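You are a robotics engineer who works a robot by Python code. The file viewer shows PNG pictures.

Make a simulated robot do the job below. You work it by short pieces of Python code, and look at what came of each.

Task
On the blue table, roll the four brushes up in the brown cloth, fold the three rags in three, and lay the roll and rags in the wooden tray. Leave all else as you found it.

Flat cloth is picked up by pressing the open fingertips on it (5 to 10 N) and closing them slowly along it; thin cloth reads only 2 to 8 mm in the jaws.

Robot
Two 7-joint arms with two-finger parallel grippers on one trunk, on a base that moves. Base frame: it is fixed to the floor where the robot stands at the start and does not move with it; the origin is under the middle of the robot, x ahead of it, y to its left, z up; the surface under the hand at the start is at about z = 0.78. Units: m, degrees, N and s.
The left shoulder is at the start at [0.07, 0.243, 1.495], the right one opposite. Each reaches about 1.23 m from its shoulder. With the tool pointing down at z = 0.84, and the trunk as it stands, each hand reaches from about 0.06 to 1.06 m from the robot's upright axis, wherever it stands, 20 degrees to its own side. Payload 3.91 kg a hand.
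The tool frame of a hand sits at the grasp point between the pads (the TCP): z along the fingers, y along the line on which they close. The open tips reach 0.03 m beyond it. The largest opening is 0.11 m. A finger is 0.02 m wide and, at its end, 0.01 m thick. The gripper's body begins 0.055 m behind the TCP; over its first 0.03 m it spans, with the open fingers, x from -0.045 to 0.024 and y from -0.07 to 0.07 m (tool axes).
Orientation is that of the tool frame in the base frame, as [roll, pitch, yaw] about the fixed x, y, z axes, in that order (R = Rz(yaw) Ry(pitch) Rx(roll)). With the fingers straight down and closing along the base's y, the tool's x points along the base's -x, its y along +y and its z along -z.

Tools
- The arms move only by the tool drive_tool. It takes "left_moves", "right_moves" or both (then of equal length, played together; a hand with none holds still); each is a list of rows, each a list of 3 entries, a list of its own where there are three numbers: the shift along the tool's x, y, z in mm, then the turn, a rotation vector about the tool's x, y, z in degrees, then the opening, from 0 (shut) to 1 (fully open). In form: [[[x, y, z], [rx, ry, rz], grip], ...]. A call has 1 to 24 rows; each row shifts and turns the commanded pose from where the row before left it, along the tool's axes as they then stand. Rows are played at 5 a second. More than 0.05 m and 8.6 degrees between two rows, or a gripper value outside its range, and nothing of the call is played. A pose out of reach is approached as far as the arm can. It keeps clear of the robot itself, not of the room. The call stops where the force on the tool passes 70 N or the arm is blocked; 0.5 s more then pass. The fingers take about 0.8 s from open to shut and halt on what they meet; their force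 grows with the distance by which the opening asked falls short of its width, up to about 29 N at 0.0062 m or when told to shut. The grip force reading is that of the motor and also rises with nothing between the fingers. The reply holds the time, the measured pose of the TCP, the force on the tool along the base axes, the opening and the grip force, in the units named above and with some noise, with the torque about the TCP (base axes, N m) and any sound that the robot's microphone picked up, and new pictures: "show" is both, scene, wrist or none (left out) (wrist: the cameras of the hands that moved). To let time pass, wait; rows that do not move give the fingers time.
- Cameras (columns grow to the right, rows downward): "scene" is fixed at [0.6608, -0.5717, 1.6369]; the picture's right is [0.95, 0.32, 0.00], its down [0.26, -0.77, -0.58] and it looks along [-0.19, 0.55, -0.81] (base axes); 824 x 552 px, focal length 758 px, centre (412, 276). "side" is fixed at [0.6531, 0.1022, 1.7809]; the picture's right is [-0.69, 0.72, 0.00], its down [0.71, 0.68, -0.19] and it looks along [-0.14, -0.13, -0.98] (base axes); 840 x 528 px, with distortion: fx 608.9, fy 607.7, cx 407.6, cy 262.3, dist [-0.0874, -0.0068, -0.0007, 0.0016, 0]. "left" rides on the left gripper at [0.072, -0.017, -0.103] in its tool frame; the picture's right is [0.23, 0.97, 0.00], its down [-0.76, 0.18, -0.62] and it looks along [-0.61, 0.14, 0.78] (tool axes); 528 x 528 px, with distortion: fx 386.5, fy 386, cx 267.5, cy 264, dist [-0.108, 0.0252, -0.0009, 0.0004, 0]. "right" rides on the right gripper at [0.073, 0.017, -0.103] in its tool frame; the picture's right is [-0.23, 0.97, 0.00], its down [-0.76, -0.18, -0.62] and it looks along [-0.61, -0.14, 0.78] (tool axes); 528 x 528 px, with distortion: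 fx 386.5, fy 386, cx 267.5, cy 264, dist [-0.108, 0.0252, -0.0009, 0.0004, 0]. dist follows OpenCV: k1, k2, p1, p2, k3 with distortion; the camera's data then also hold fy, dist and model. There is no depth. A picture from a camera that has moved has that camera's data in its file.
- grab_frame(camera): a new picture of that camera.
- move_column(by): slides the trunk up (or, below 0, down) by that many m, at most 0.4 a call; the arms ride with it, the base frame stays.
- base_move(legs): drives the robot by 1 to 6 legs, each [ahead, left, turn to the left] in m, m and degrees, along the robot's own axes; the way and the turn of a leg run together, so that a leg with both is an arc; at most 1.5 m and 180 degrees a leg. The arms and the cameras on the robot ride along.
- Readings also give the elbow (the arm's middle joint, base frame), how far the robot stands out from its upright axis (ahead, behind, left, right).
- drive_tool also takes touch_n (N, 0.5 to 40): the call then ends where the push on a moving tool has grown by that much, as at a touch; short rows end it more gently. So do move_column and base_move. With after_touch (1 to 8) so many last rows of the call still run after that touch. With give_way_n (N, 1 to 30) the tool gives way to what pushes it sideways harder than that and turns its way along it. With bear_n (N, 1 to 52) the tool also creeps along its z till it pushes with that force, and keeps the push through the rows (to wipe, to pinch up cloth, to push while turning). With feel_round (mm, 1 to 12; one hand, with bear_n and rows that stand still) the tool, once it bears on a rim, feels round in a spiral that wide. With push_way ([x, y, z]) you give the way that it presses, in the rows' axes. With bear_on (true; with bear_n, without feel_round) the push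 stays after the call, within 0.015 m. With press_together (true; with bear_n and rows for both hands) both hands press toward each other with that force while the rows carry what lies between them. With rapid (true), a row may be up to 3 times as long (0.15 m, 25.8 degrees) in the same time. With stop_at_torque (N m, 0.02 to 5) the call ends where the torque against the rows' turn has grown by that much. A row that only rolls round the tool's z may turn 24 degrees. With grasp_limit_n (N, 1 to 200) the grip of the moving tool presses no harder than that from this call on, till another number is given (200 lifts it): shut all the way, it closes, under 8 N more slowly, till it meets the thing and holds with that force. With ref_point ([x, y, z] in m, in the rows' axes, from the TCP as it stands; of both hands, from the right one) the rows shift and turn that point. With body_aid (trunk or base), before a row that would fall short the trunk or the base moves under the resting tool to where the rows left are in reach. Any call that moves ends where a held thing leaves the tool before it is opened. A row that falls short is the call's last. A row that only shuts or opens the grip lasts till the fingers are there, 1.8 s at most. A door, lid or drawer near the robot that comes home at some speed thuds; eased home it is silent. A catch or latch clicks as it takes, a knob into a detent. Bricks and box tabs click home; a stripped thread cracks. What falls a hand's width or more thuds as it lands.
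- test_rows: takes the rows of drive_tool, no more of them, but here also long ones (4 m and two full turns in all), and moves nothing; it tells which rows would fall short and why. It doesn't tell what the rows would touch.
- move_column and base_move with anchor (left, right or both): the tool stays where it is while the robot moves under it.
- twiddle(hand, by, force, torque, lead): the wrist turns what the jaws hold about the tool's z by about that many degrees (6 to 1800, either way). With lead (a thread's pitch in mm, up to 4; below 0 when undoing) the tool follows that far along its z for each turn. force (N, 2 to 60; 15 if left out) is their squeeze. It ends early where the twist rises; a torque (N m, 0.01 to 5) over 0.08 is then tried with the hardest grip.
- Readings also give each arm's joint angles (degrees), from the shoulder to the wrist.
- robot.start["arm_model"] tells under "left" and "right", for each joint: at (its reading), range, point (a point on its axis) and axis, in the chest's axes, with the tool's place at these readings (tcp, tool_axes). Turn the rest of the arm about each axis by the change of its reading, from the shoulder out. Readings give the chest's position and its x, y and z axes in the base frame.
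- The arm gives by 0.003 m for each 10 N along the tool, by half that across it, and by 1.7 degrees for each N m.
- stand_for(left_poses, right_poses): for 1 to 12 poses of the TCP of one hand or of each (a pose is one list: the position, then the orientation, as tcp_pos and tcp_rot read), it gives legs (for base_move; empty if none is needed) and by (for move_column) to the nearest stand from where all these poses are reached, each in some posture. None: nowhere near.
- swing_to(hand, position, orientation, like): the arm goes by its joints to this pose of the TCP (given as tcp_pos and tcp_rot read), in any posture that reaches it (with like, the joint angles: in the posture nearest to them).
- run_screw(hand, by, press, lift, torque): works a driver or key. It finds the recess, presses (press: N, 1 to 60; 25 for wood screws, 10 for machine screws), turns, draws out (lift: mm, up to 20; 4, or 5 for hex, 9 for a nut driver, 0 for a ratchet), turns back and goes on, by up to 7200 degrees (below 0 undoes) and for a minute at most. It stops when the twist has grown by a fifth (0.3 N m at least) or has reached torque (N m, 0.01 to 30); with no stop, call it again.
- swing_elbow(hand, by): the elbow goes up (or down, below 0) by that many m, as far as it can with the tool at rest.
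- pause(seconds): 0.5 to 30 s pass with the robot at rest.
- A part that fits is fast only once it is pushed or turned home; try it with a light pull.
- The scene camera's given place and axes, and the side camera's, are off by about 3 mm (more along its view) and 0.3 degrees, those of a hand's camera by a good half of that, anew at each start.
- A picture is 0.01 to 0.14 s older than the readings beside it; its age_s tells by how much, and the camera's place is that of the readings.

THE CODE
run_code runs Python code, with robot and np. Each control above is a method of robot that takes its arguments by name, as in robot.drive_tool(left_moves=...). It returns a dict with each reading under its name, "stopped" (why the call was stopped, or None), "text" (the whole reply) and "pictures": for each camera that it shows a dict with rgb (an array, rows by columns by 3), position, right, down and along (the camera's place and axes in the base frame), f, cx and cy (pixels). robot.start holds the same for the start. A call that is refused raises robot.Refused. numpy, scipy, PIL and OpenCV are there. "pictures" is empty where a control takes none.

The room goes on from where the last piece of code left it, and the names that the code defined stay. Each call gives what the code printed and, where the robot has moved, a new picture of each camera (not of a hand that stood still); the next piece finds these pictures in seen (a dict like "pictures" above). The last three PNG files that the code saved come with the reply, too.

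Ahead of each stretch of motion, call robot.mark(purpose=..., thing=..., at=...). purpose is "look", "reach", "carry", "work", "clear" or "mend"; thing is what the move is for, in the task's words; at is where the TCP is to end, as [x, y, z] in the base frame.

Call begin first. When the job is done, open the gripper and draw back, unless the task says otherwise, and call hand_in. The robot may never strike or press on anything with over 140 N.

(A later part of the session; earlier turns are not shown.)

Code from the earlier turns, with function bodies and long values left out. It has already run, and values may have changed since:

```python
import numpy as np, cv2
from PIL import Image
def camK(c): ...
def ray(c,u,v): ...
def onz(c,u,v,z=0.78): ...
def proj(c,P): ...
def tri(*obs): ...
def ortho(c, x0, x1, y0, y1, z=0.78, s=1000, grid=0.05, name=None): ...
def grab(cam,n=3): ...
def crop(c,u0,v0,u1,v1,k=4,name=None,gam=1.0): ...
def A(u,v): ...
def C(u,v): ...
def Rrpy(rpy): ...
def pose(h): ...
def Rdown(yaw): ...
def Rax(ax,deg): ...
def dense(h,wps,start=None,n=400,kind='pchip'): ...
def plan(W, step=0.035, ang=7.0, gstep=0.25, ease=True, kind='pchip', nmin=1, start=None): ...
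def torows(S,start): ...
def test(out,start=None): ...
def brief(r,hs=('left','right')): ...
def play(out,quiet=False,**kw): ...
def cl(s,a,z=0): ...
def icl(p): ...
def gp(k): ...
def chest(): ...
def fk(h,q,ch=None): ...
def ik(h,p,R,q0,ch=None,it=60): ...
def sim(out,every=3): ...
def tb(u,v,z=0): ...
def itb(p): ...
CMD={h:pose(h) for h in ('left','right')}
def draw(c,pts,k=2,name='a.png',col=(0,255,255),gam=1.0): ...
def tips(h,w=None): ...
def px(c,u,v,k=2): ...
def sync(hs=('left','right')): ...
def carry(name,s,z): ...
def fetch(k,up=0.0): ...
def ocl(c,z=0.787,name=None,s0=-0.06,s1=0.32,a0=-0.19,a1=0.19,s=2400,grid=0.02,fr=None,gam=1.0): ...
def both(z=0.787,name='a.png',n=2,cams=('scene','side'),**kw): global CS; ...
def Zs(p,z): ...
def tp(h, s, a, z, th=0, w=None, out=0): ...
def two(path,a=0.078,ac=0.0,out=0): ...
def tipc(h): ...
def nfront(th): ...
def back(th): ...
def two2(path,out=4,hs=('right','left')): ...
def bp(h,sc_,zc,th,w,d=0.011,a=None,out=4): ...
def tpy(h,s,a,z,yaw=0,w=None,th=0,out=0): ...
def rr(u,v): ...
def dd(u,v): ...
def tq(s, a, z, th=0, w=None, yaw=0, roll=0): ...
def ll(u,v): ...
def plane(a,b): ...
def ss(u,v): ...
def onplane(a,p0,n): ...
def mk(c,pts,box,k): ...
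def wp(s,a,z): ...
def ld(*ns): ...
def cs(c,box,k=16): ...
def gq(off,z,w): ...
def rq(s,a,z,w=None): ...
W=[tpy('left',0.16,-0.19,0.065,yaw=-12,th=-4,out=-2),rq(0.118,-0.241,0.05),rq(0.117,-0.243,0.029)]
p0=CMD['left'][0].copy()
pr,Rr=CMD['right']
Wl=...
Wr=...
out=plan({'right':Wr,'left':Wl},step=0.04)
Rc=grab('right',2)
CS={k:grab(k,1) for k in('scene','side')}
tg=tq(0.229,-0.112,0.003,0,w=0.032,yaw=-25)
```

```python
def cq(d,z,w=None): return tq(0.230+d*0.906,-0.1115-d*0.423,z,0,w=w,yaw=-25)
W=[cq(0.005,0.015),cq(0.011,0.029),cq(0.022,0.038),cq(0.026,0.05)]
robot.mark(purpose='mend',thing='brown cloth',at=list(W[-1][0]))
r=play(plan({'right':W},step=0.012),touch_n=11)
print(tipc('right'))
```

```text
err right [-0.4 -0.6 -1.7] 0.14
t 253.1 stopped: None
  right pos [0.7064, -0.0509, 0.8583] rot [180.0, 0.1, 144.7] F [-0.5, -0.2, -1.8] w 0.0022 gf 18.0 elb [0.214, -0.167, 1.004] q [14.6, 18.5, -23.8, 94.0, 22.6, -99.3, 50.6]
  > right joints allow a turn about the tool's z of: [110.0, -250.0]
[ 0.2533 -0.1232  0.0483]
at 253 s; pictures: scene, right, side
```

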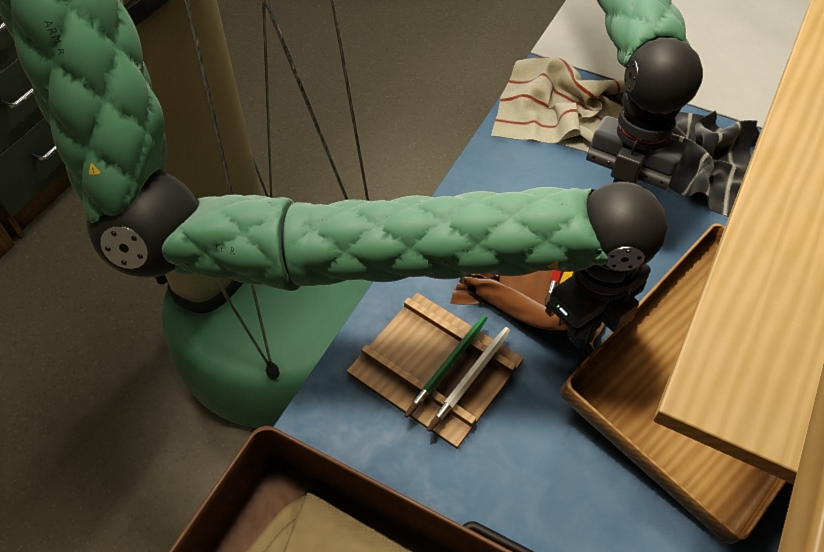

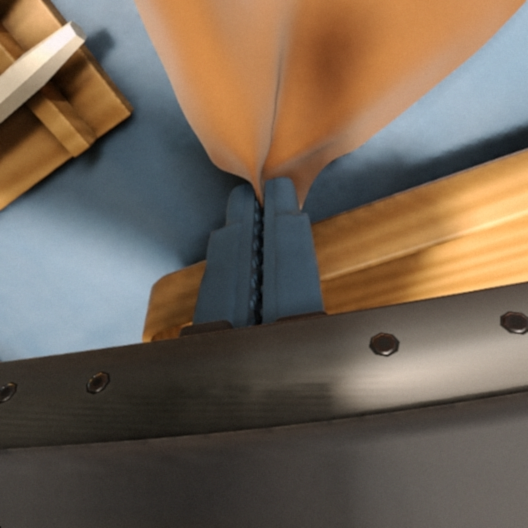

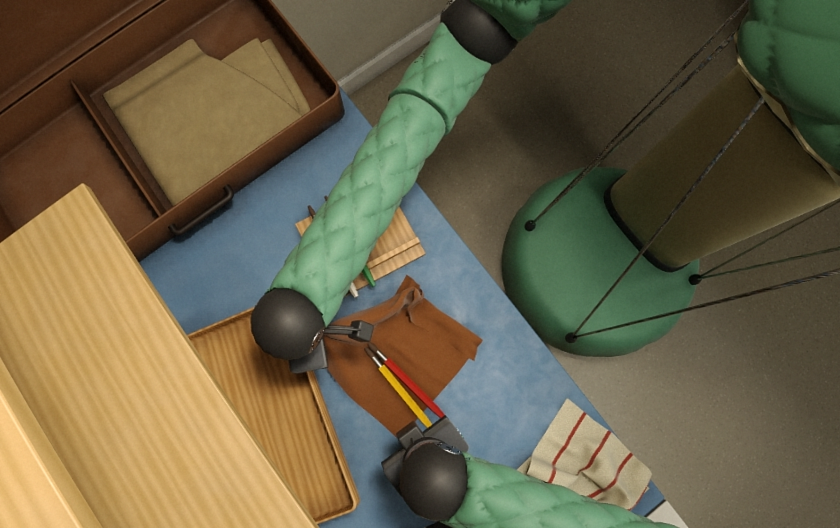

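```python
CS={k:grab(k,3) for k in('scene','side')}; Rc=grab('right',2)
Image.fromarray(np.hstack([crop(CS['scene'],545,300,645,400,9,gam=0.45),crop(Rc,170,130,370,330,4.5,gam=0.8)])).save('a.png')
print(robot.pause(seconds=0.5)['right_contact_force'])
```

```text
[-0.3, -0.1, -1.9]
at 254 s; pictures: scene, side, a.png
```

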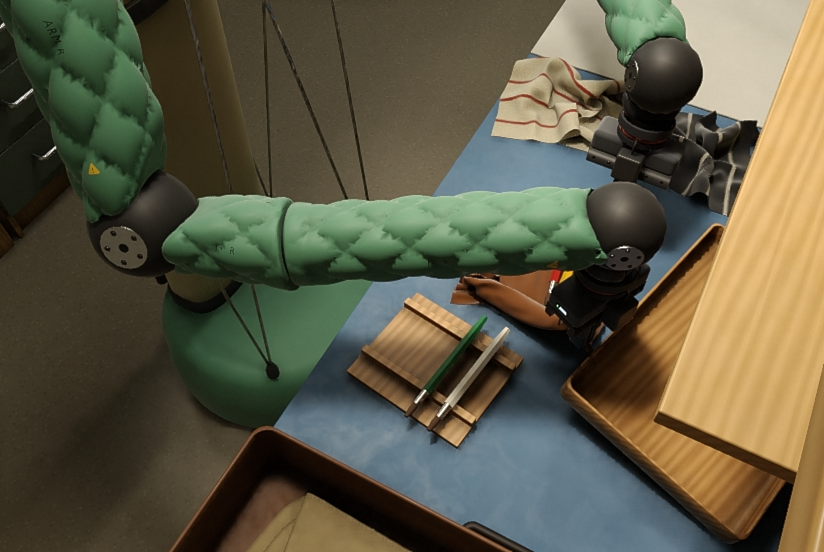

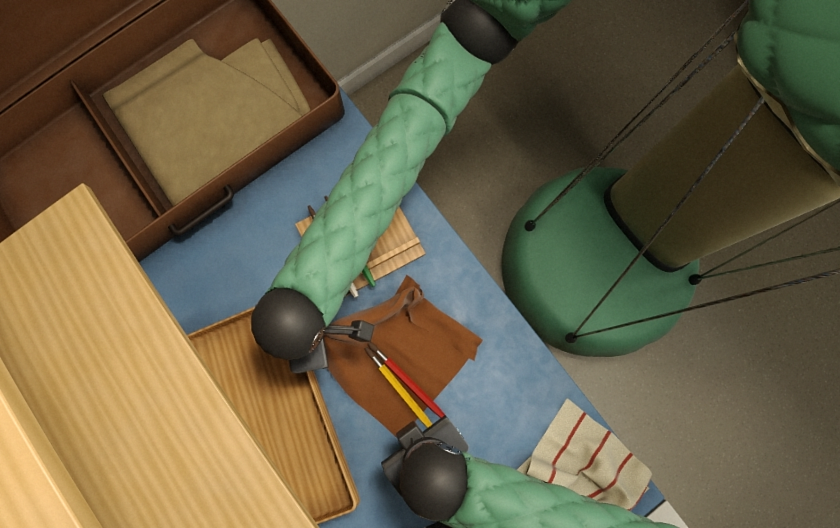

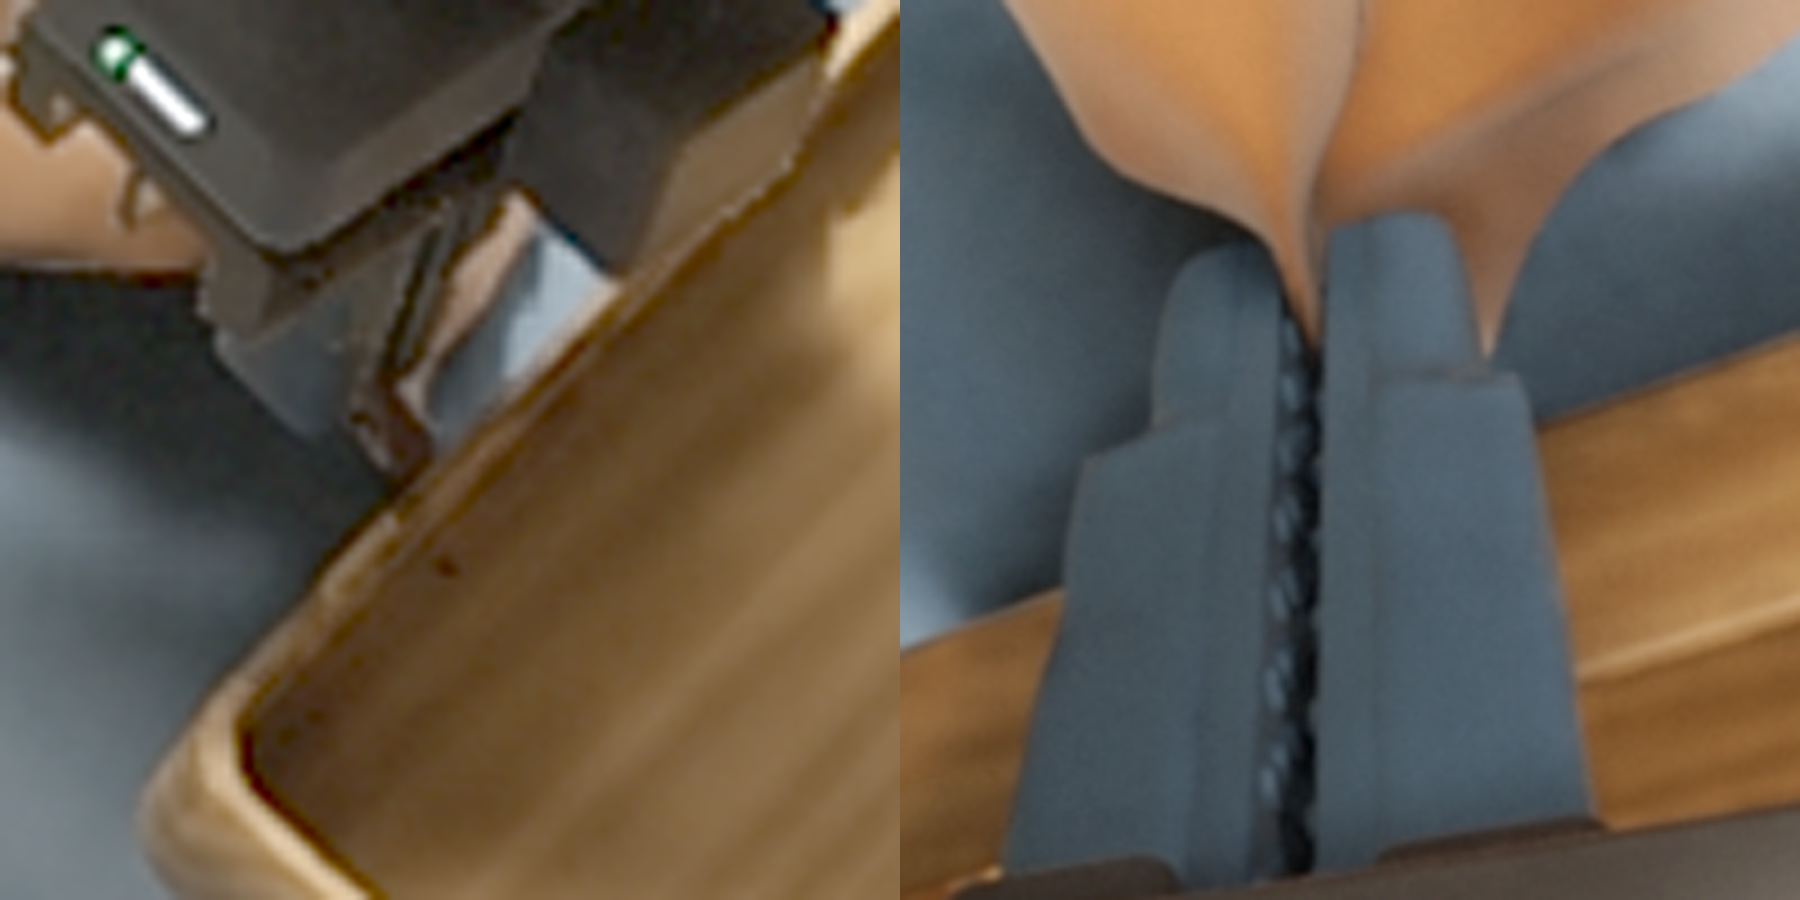

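```python
sync()
Wr=[cq(0.012,0.043),cq(0.002,0.032),cq(0.0,0.021)]
Wl=[tpy('left',0.24,0.075,0.06,w=0.01,out=11,yaw=-5),tpy('left',0.275,0.03,0.07,w=0.025,out=13,yaw=-13),tpy('left',0.295,0.004,0.055,w=0.032,out=14,yaw=-17)]
out=plan({'right':Wr,'left':Wl},step=0.02)
sim(out,4)
robot.mark(purpose='mend',thing='wooden tray',at=list(Wl[-1][0]))
r=play(out)
Lc=grab('left',2); CS={k:grab(k,1) for k in('scene','side')}
Image.fromarray(np.hstack([ocl(c,0.806,s0=0.2,s1=0.38,a0=-0.22,a1=0.08,s=3000,grid=0.02,gam=0.7) for c in (Lc,CS['scene'])])).save('a.png')
```

```text
right 0 elb [ 0.217 -0.164  1.003] wr [ 0.702 -0.048  1.047] q [ 15.  18. -24.  93.  23. -99.  50.] 0.0001
right 4 elb [ 0.204 -0.16   0.998] wr [ 0.688 -0.037  1.033] q [ 13.  18. -25.  93.  22. -98.  51.] 0.0
right 7 elb [ 0.201 -0.158  0.997] wr [ 0.686 -0.035  1.021] q [ 13.  18. -25.  92.  21. -97.  51.] 0.0
left 0 elb [0.493 0.642 1.102] wr [0.724 0.201 1.045] q [ 37.  25. -66.  91.  50. -78. -37.] 0.0
left 4 elb [0.53  0.58  1.118] wr [0.772 0.145 1.064] q [ 42.  19. -67.  82.  55. -78. -50.] 0.0
left 7 elb [0.54  0.539 1.121] wr [0.795 0.114 1.049] q [ 44.  15. -68.  75.  57. -77. -57.] 0.0001
  err right [-0.4  0.6  0.2] 0.14
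  err left [-0.4  0.8  0.5] 0.22
t 257.4 stopped: None
  right pos [0.6852, -0.0346, 0.8312] rot [180.0, 0.1, 144.7] F [0.1, -0.2, -1.7] w 0.0021 gf 18.3 elb [0.193, -0.159, 0.995] q [12.0, 18.0, -24.6, 94.4, 21.1, -97.2, 51.5]
  left pos [0.7733, 0.0739, 0.8646] rot [-179.8, 13.9, 62.7] F [0.3, 0.1, -0.2] w 0.0319 gf 0.0 elb [0.538, 0.5459, 1.12] q [43.3, 15.6, -67.5, 77.3, 56.5, -77.6, -56.0]
  > left joints allow a turn about the tool's z of: [120.0, -240.0]
  > right joints allow a turn about the tool's z of: [110.0, -260.0]
at 257 s; pictures: scene, right, left, side, a.png
```

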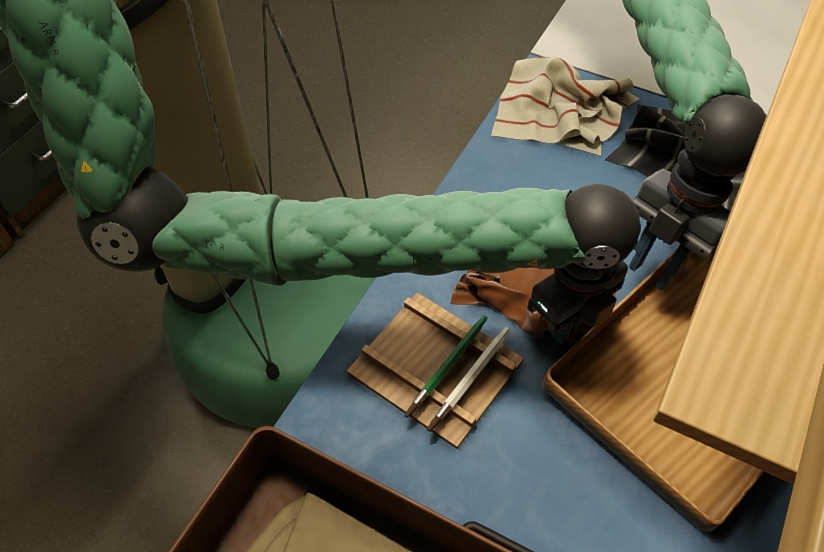

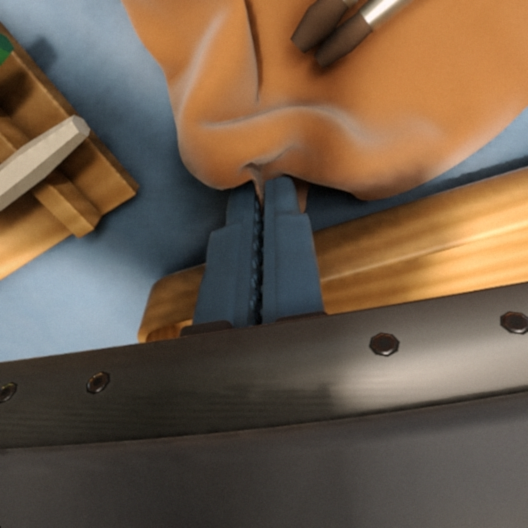

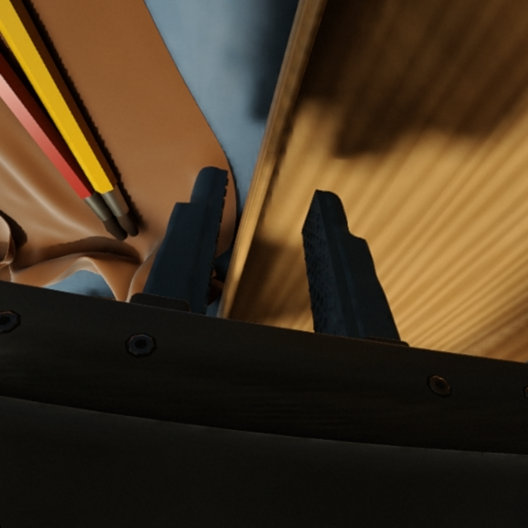

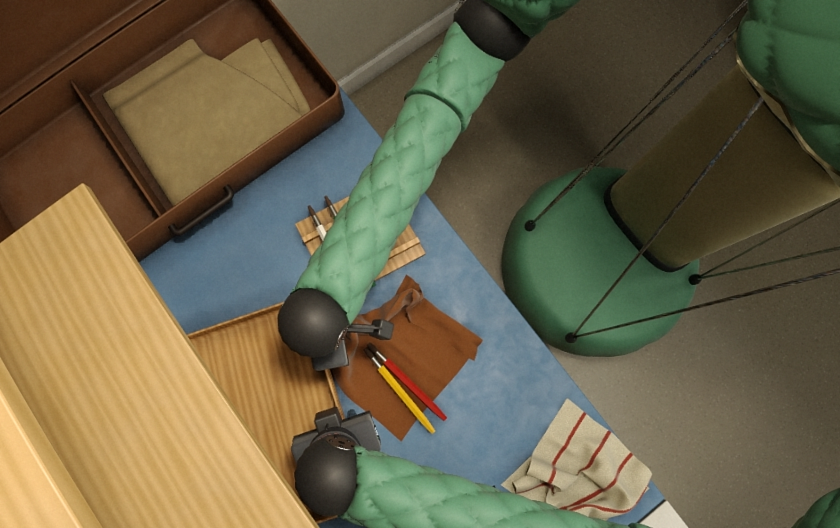

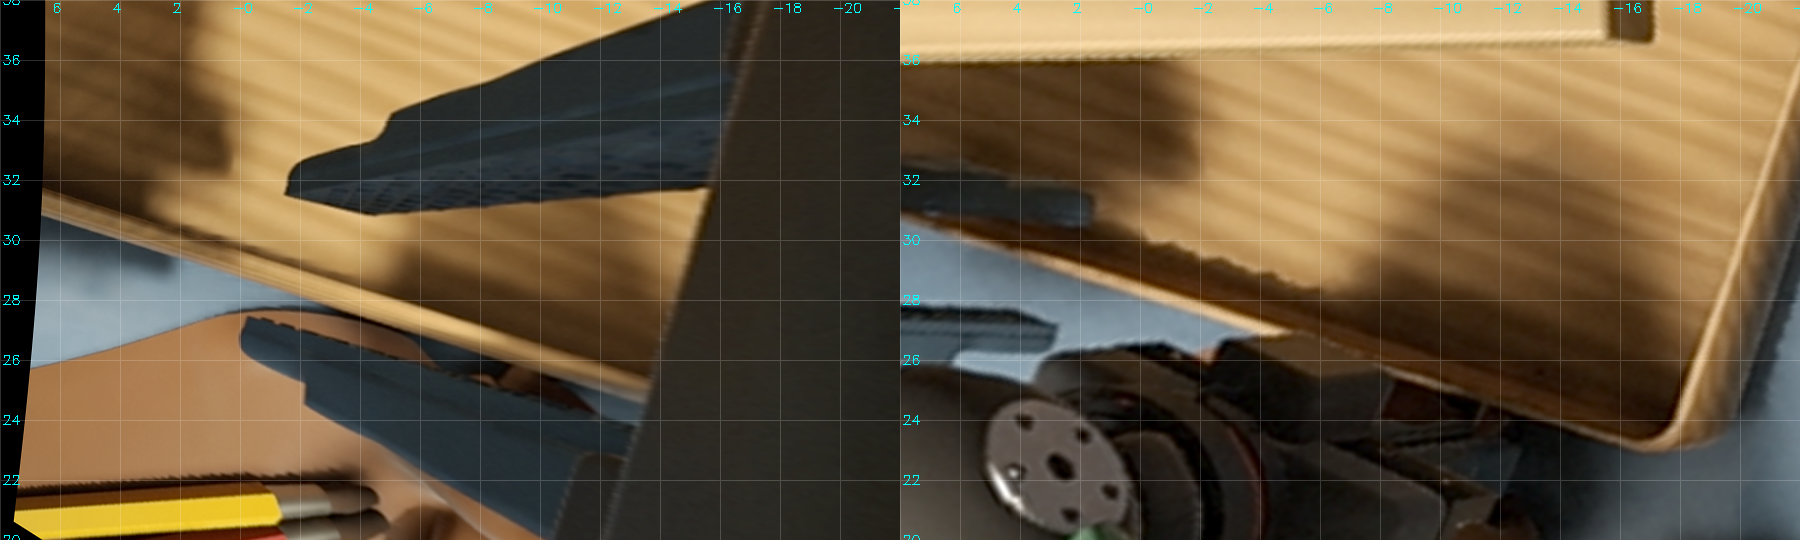

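```python
def wq(z,w=None): return tpy('left',0.2965,0.010,z,w=w,out=14,yaw=-17)
robot.mark(purpose='mend',thing='wooden tray',at=list(wq(0.014)[0]))
r=play(plan({'left':[wq(0.035,0.026),wq(0.0145,0.02)],'right':[cq(0.001,0.016),cq(0.002,0.011)]},step=0.015))
r=play(plan({'left':[(None,None,0.0)]},ease=False,nmin=3),grasp_limit_n=200)
print(r['right_contact_force'])
```

```text
err left [-0.7  0.7  0.3] 0.2
  err right [-0.5  0.9  0.1] 0.14
t 258.8 stopped: None
  left pos [0.7756, 0.0795, 0.8239] rot [180.0, 13.8, 62.6] F [0.5, -0.1, -0.1] w 0.0202 gf 0.1 elb [0.529, 0.54, 1.11] q [42.0, 14.7, -68.0, 73.2, 55.7, -74.4, -58.6]
  right pos [0.6867, -0.0354, 0.8211] rot [180.0, 0.1, 144.7] F [0.0, 0.0, -1.3] w 0.0021 gf 17.5 elb [0.194, -0.157, 0.995] q [12.1, 17.8, -24.8, 93.1, 20.9, -96.1, 51.2]
  > left joints allow a turn about the tool's z of: [120.0, -240.0]
  > right joints allow a turn about the tool's z of: [110.0, -260.0]
  err left [-0.6  1.3  0.6] 0.16
t 260.4 stopped: None
  left pos [0.7757, 0.0801, 0.8242] rot [179.9, 14.1, 62.5] F [-0.5, -0.2, 0.4] w 0.0036 gf 28.9 elb [0.528, 0.541, 1.11] q [41.9, 14.8, -67.9, 73.2, 55.9, -74.3, -58.9]
  > left joints allow a turn about the tool's z of: [120.0, -240.0]
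[0.4, -0.2, -1.8]
at 261 s; pictures: scene, right, left, side
```

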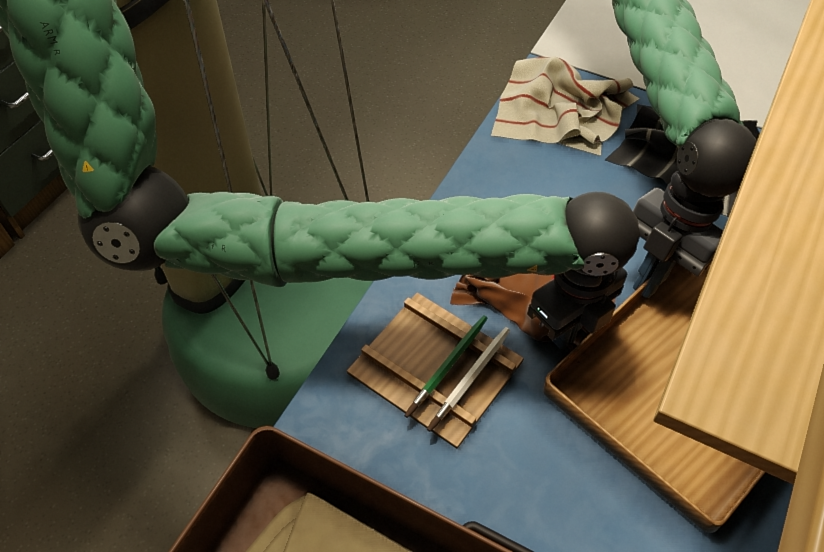

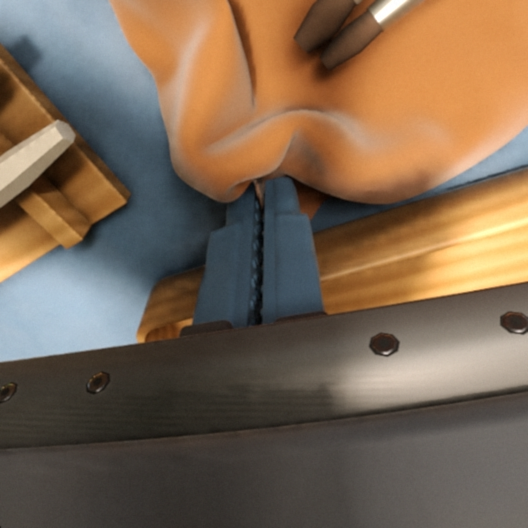

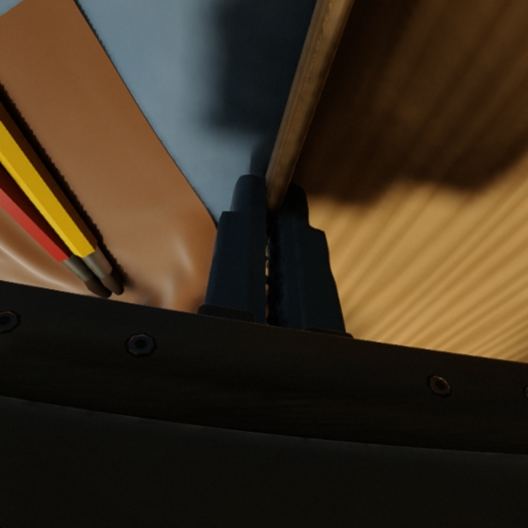

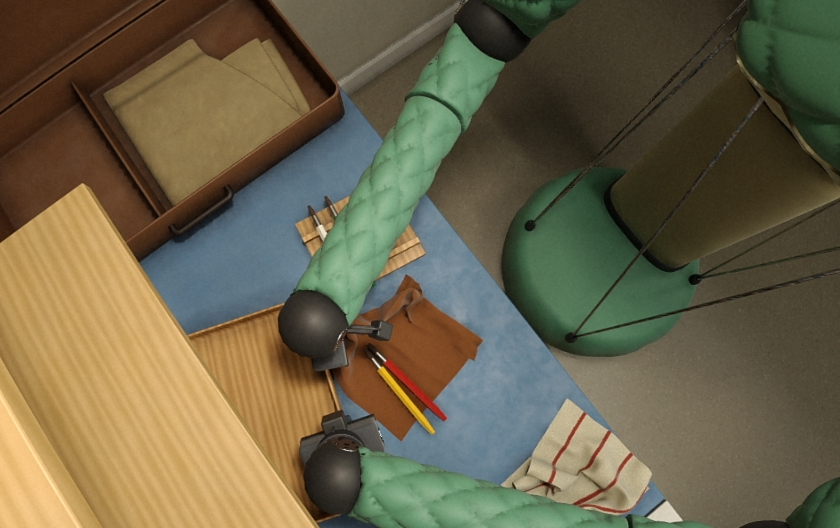

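```python
sync(('right',))
W=[cq(0.002,0.034)]
robot.mark(purpose='mend',thing='brown cloth',at=list(W[-1][0]))
r=play(plan({'right':W},ease=False,nmin=12),touch_n=12)
print(tipc('right'), r['left_contact_force'], r['left_tcp_pos'], r['left_tcp_rot'])
CS={k:grab(k,1) for k in('scene',)}
crop(CS['scene'],530,300,630,400,9,'a.png',gam=0.45);
```

```text
err right [ 1.4 -0.7 -0.9] 0.24
t 263.2 stopped: None
  right pos [0.6886, -0.037, 0.8431] rot [-179.9, -0.1, 144.4] F [1.0, -1.4, -4.0] w 0.0021 gf 17.6 elb [0.198, -0.159, 0.997] q [12.6, 18.0, -24.2, 95.0, 21.4, -98.7, 51.6]
  > right joints allow a turn about the tool's z of: [110.0, -260.0]
[ 0.2332 -0.1128  0.0331] [-0.5, 1.5, 1.9] [0.7757, 0.0799, 0.8253] [-180.0, 14.4, 62.4]
at 263 s; pictures: scene, right, side, a.png
```

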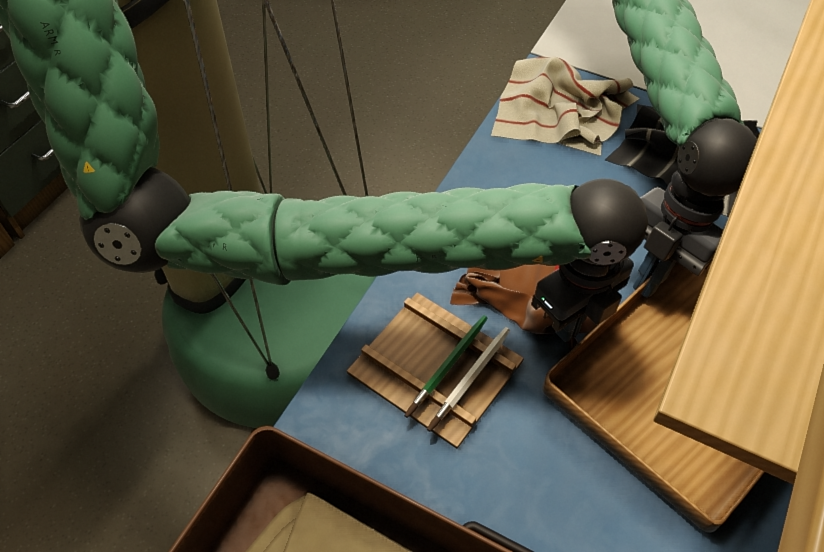

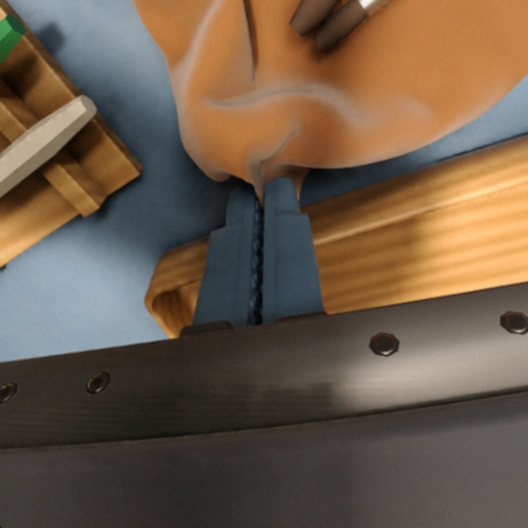

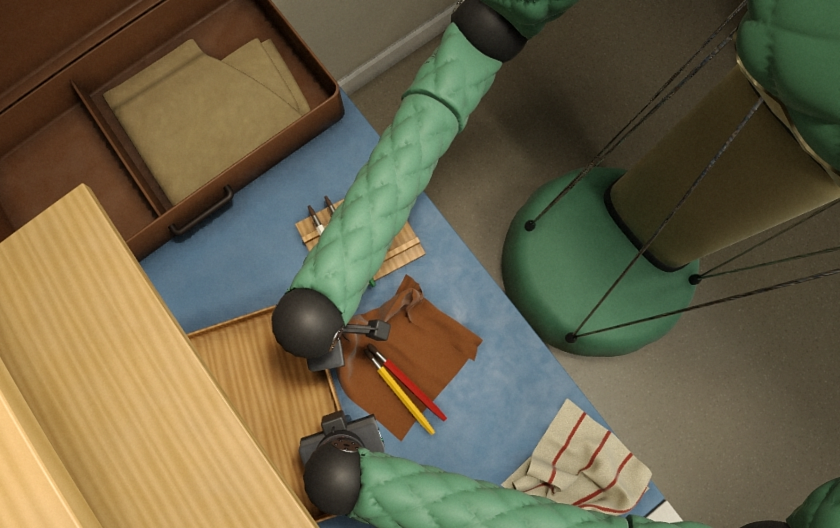

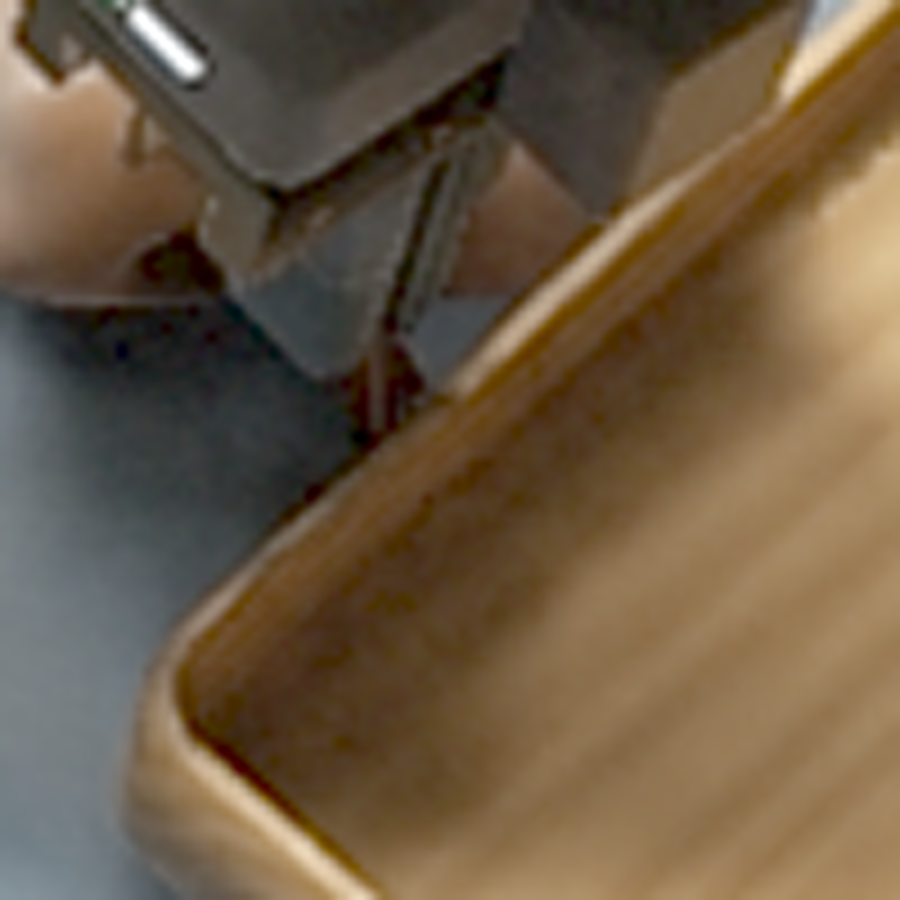

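```python
sync(('left',)); pl=CMD['left'][0].copy()
W=[cq(0.005,0.040),cq(0.012,0.050)]
robot.mark(purpose='mend',thing='brown cloth',at=list(W[-1][0]))
r=play(plan({'right':W,'left':[(pl+[0,0,-0.003],None),(pl+[0,0,-0.006],None)]},ease=False,nmin=10),touch_n=16)
print(tipc('right'),tipc('left'))
CS={k:grab(k,1) for k in('scene',)}
crop(CS['scene'],530,300,630,400,9,'a.png',gam=0.45);
```

```text
err right [ 1.2  0.2 -0.5] 0.24
  err left [0.  0.  4.3] 0.4
t 266.6 stopped: None
  right pos [0.6966, -0.0419, 0.8595] rot [-179.9, -0.1, 144.4] F [-0.1, 0.0, 0.2] w 0.0021 gf 17.2 elb [0.208, -0.162, 1.0] q [13.7, 18.0, -23.8, 95.1, 22.0, -100.1, 51.3]
  left pos [0.7757, 0.0799, 0.8236] rot [-180.0, 14.0, 62.4] F [-4.6, 1.7, 14.6] w 0.0036 gf 29.0 elb [0.528, 0.539, 1.11] q [42.0, 14.6, -67.9, 72.7, 56.0, -74.2, -59.3]
  > left joints allow a turn about the tool's z of: [120.0, -240.0]
  > right joints allow a turn about the tool's z of: [110.0, -250.0]
[ 0.242  -0.1161  0.0495] [0.2957 0.011  0.0145]
at 267 s; pictures: scene, right, side, a.png
```

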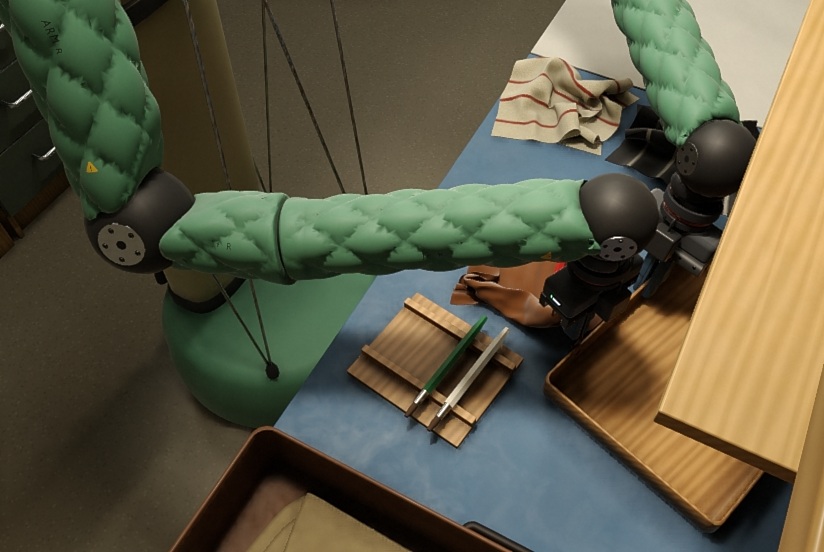

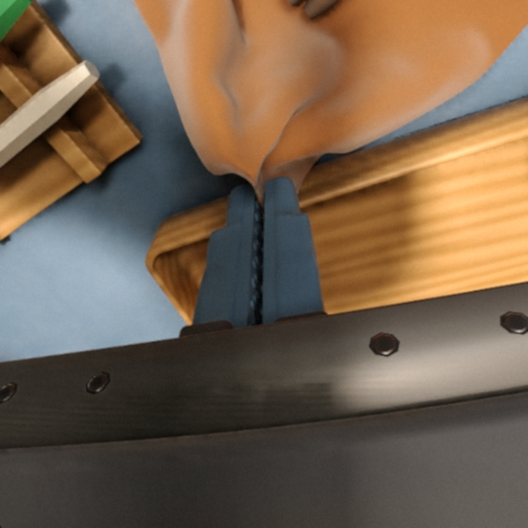

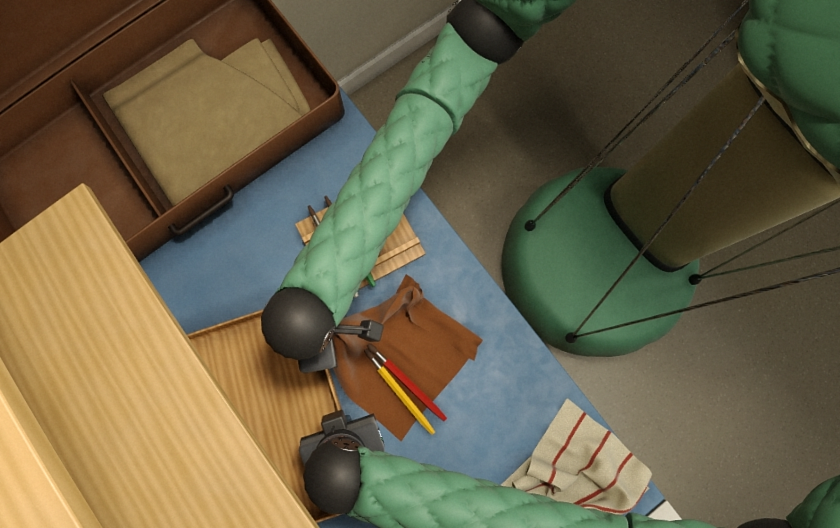

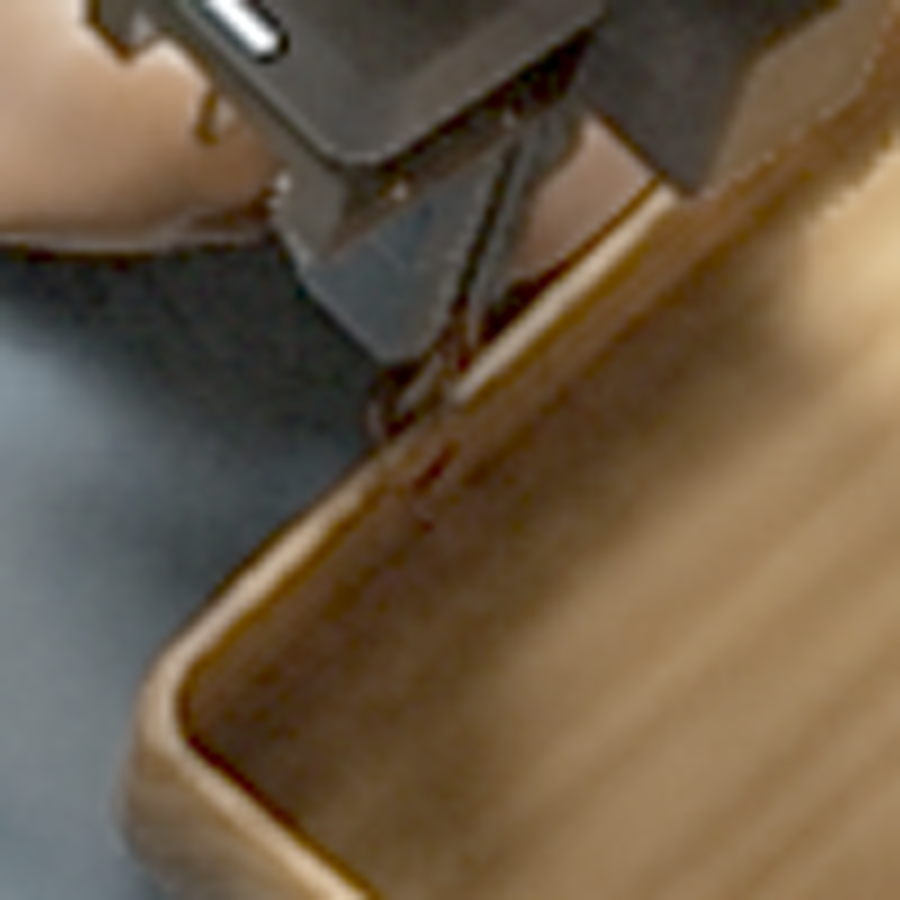

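```python
W=[cq(0.012,0.078),cq(-0.004,0.082),cq(-0.02,0.07)]
robot.mark(purpose='mend',thing='brown cloth',at=list(W[-1][0]))
pl=pose('left')[0]
r=play(plan({'right':W,'left':[(pl+[0,0,-0.001],None)]*3},step=0.012),touch_n=20)
print(tipc('right'),tipc('left'))
CS={k:grab(k,1) for k in('scene',)}
crop(CS['scene'],510,280,630,400,7,'a.png',gam=0.45);
```

```text
err right [ 1.7 -0.1 -0.5] 0.24
  err left [ 0.  -0.1  1. ] 0.41
t 269.7 stopped: None
  right pos [0.671, -0.0237, 0.8795] rot [-179.9, -0.1, 144.4] F [0.1, -0.2, 0.2] w 0.0021 gf 17.2 elb [0.19, -0.162, 0.996] q [11.7, 18.4, -24.3, 100.5, 21.8, -102.9, 53.7]
  left pos [0.7757, 0.0798, 0.8236] rot [179.9, 14.0, 62.4] F [0.0, 0.6, 4.7] w 0.0036 gf 29.0 elb [0.528, 0.539, 1.11] q [41.9, 14.7, -67.9, 73.0, 55.9, -74.2, -59.1]
  > left joints allow a turn about the tool's z of: [120.0, -240.0]
  > right joints allow a turn about the tool's z of: [100.0, -260.0]
[ 0.2135 -0.1029  0.0695] [0.2958 0.0109 0.0145]
at 270 s; pictures: scene, right, side, a.png
```

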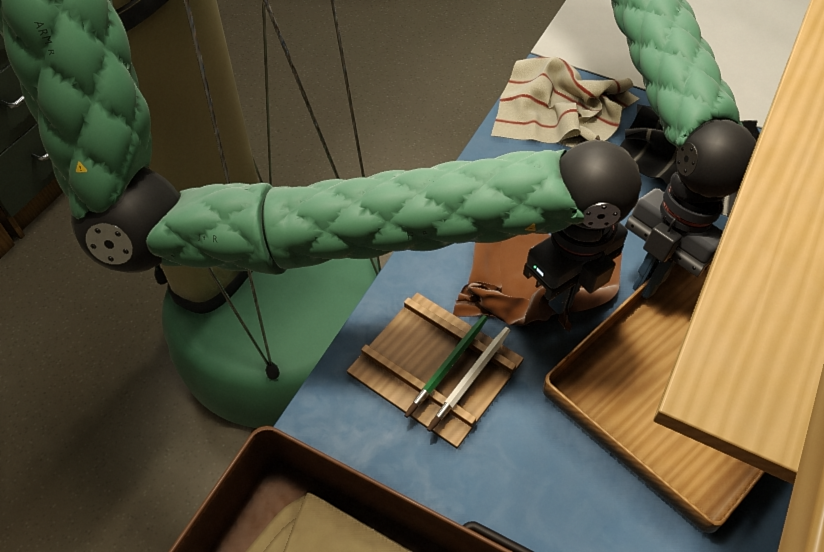

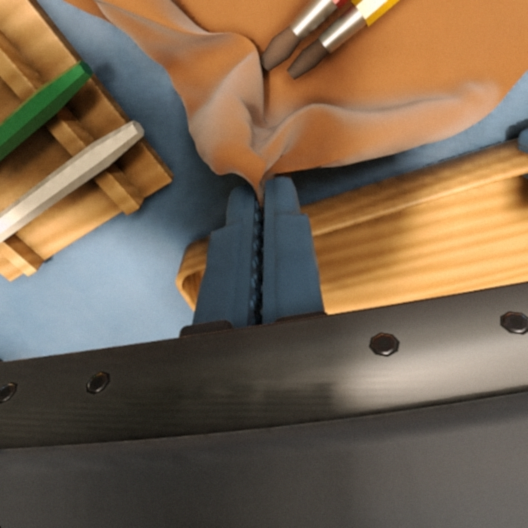

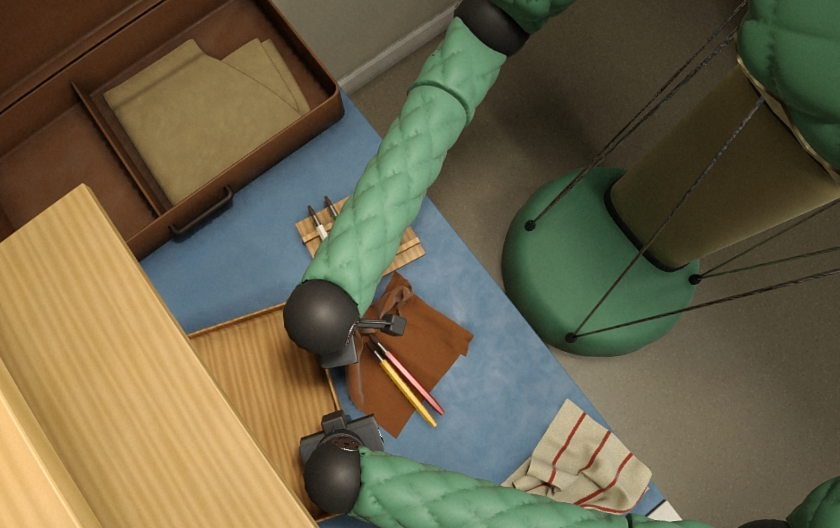

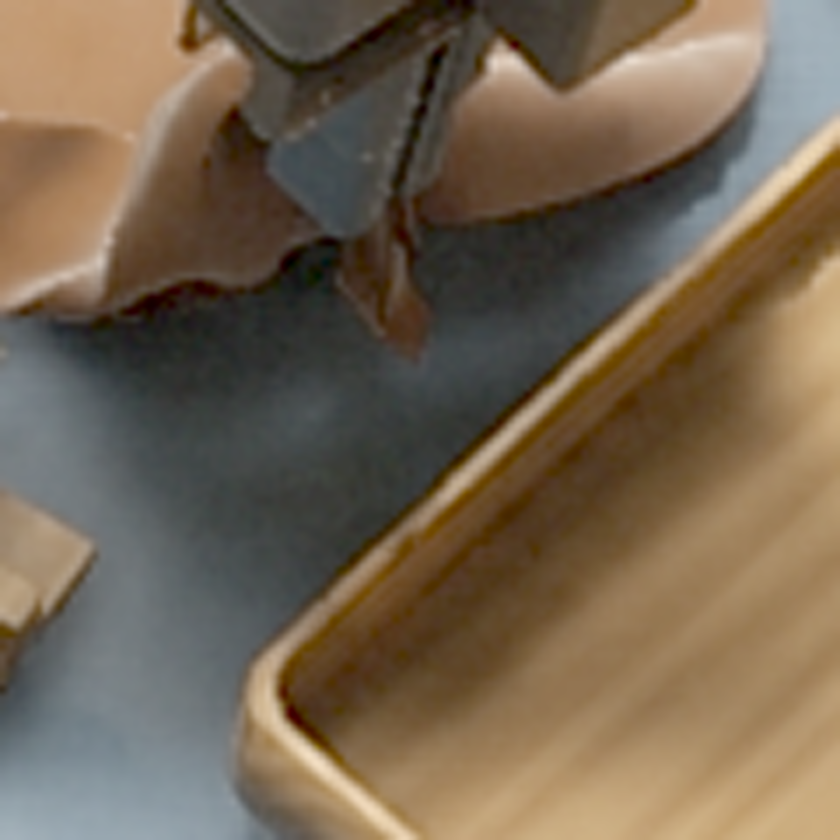

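```python
both(0.783,'a.png',n=2,s0=-0.06,s1=0.34,a0=-0.2,a1=0.2,s=2300,gam=0.8)
```

```text
at 270 s; pictures: a.png
```

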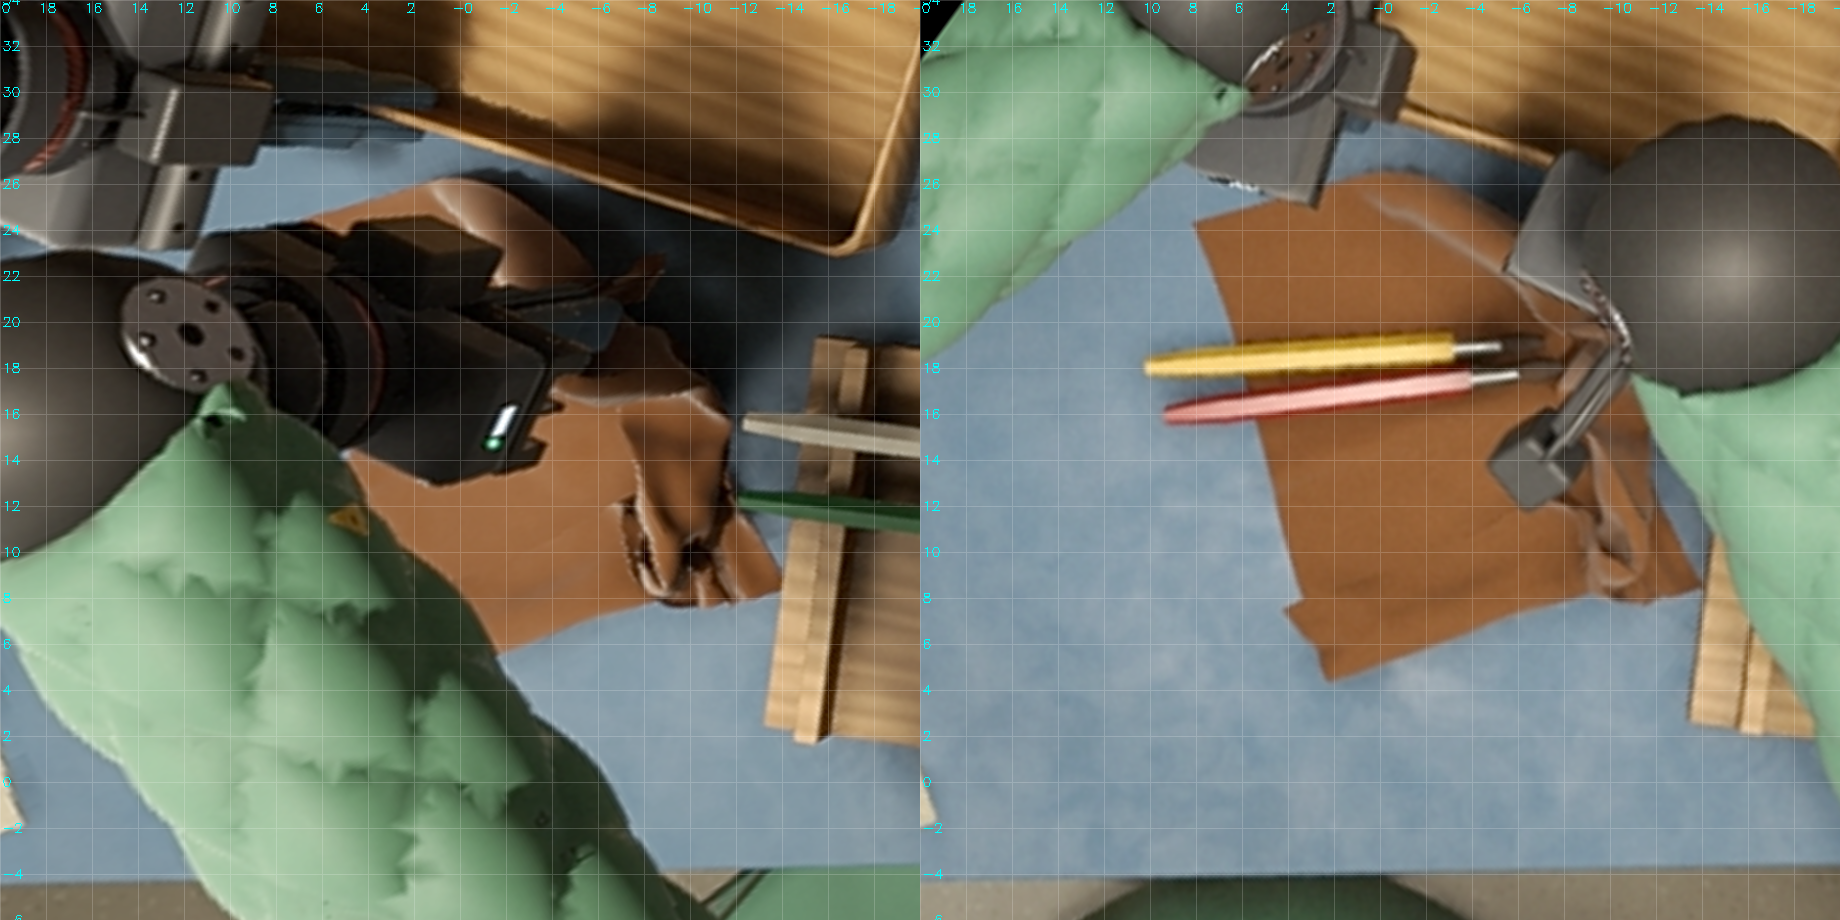

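```python
sync(('left',))
robot.mark(purpose='clear',thing='wooden tray',at=list(wq(0.05)[0]))
r=play(plan({'left':[(None,None,0.018)]},ease=False,nmin=3),quiet=True)
W=[wq(0.042,0.018),tpy('left',0.255,0.047,0.05,w=0.006,out=10,yaw=-5),tpy('left',0.227,0.061,0.022,w=0.0,out=3,yaw=8),tpy('left',0.226,0.061,0.004,w=0.0,out=2,yaw=10)]
robot.mark(purpose='mend',thing='brown cloth',at=list(W[-1][0]))
r=play(plan({'left':W},step=0.025))
r=play(plan({'left':[tpy('left',0.226,0.061,0.0003,w=0.0,out=2,yaw=10)]},ease=False,nmin=2))
print(tipc('left'))
```

```text
err left [-0.3 -0.2 -0.7] 0.41
t 274.2 stopped: None
  left pos [0.7125, 0.136, 0.8133] rot [-179.7, 1.8, 89.8] F [-0.6, 0.0, 0.1] w 0.0 gf 21.4 elb [0.488, 0.589, 1.083] q [36.1, 19.3, -68.0, 85.2, 41.1, -82.9, -23.5]
  > left joints allow a turn about the tool's z of: [160.0, -190.0]
  err left [-0.3  0.1  0.8] 0.17
t 274.9 stopped: None
  left pos [0.7125, 0.1363, 0.8111] rot [-179.9, 1.9, 89.7] F [-0.6, 0.7, 3.8] w 0.0 gf 20.9 elb [0.487, 0.589, 1.082] q [36.0, 19.3, -68.0, 85.0, 40.9, -82.6, -23.7]
  > left joints allow a turn about the tool's z of: [160.0, -190.0]
[0.2256 0.061  0.0011]
at 275 s; pictures: scene, left, side
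```

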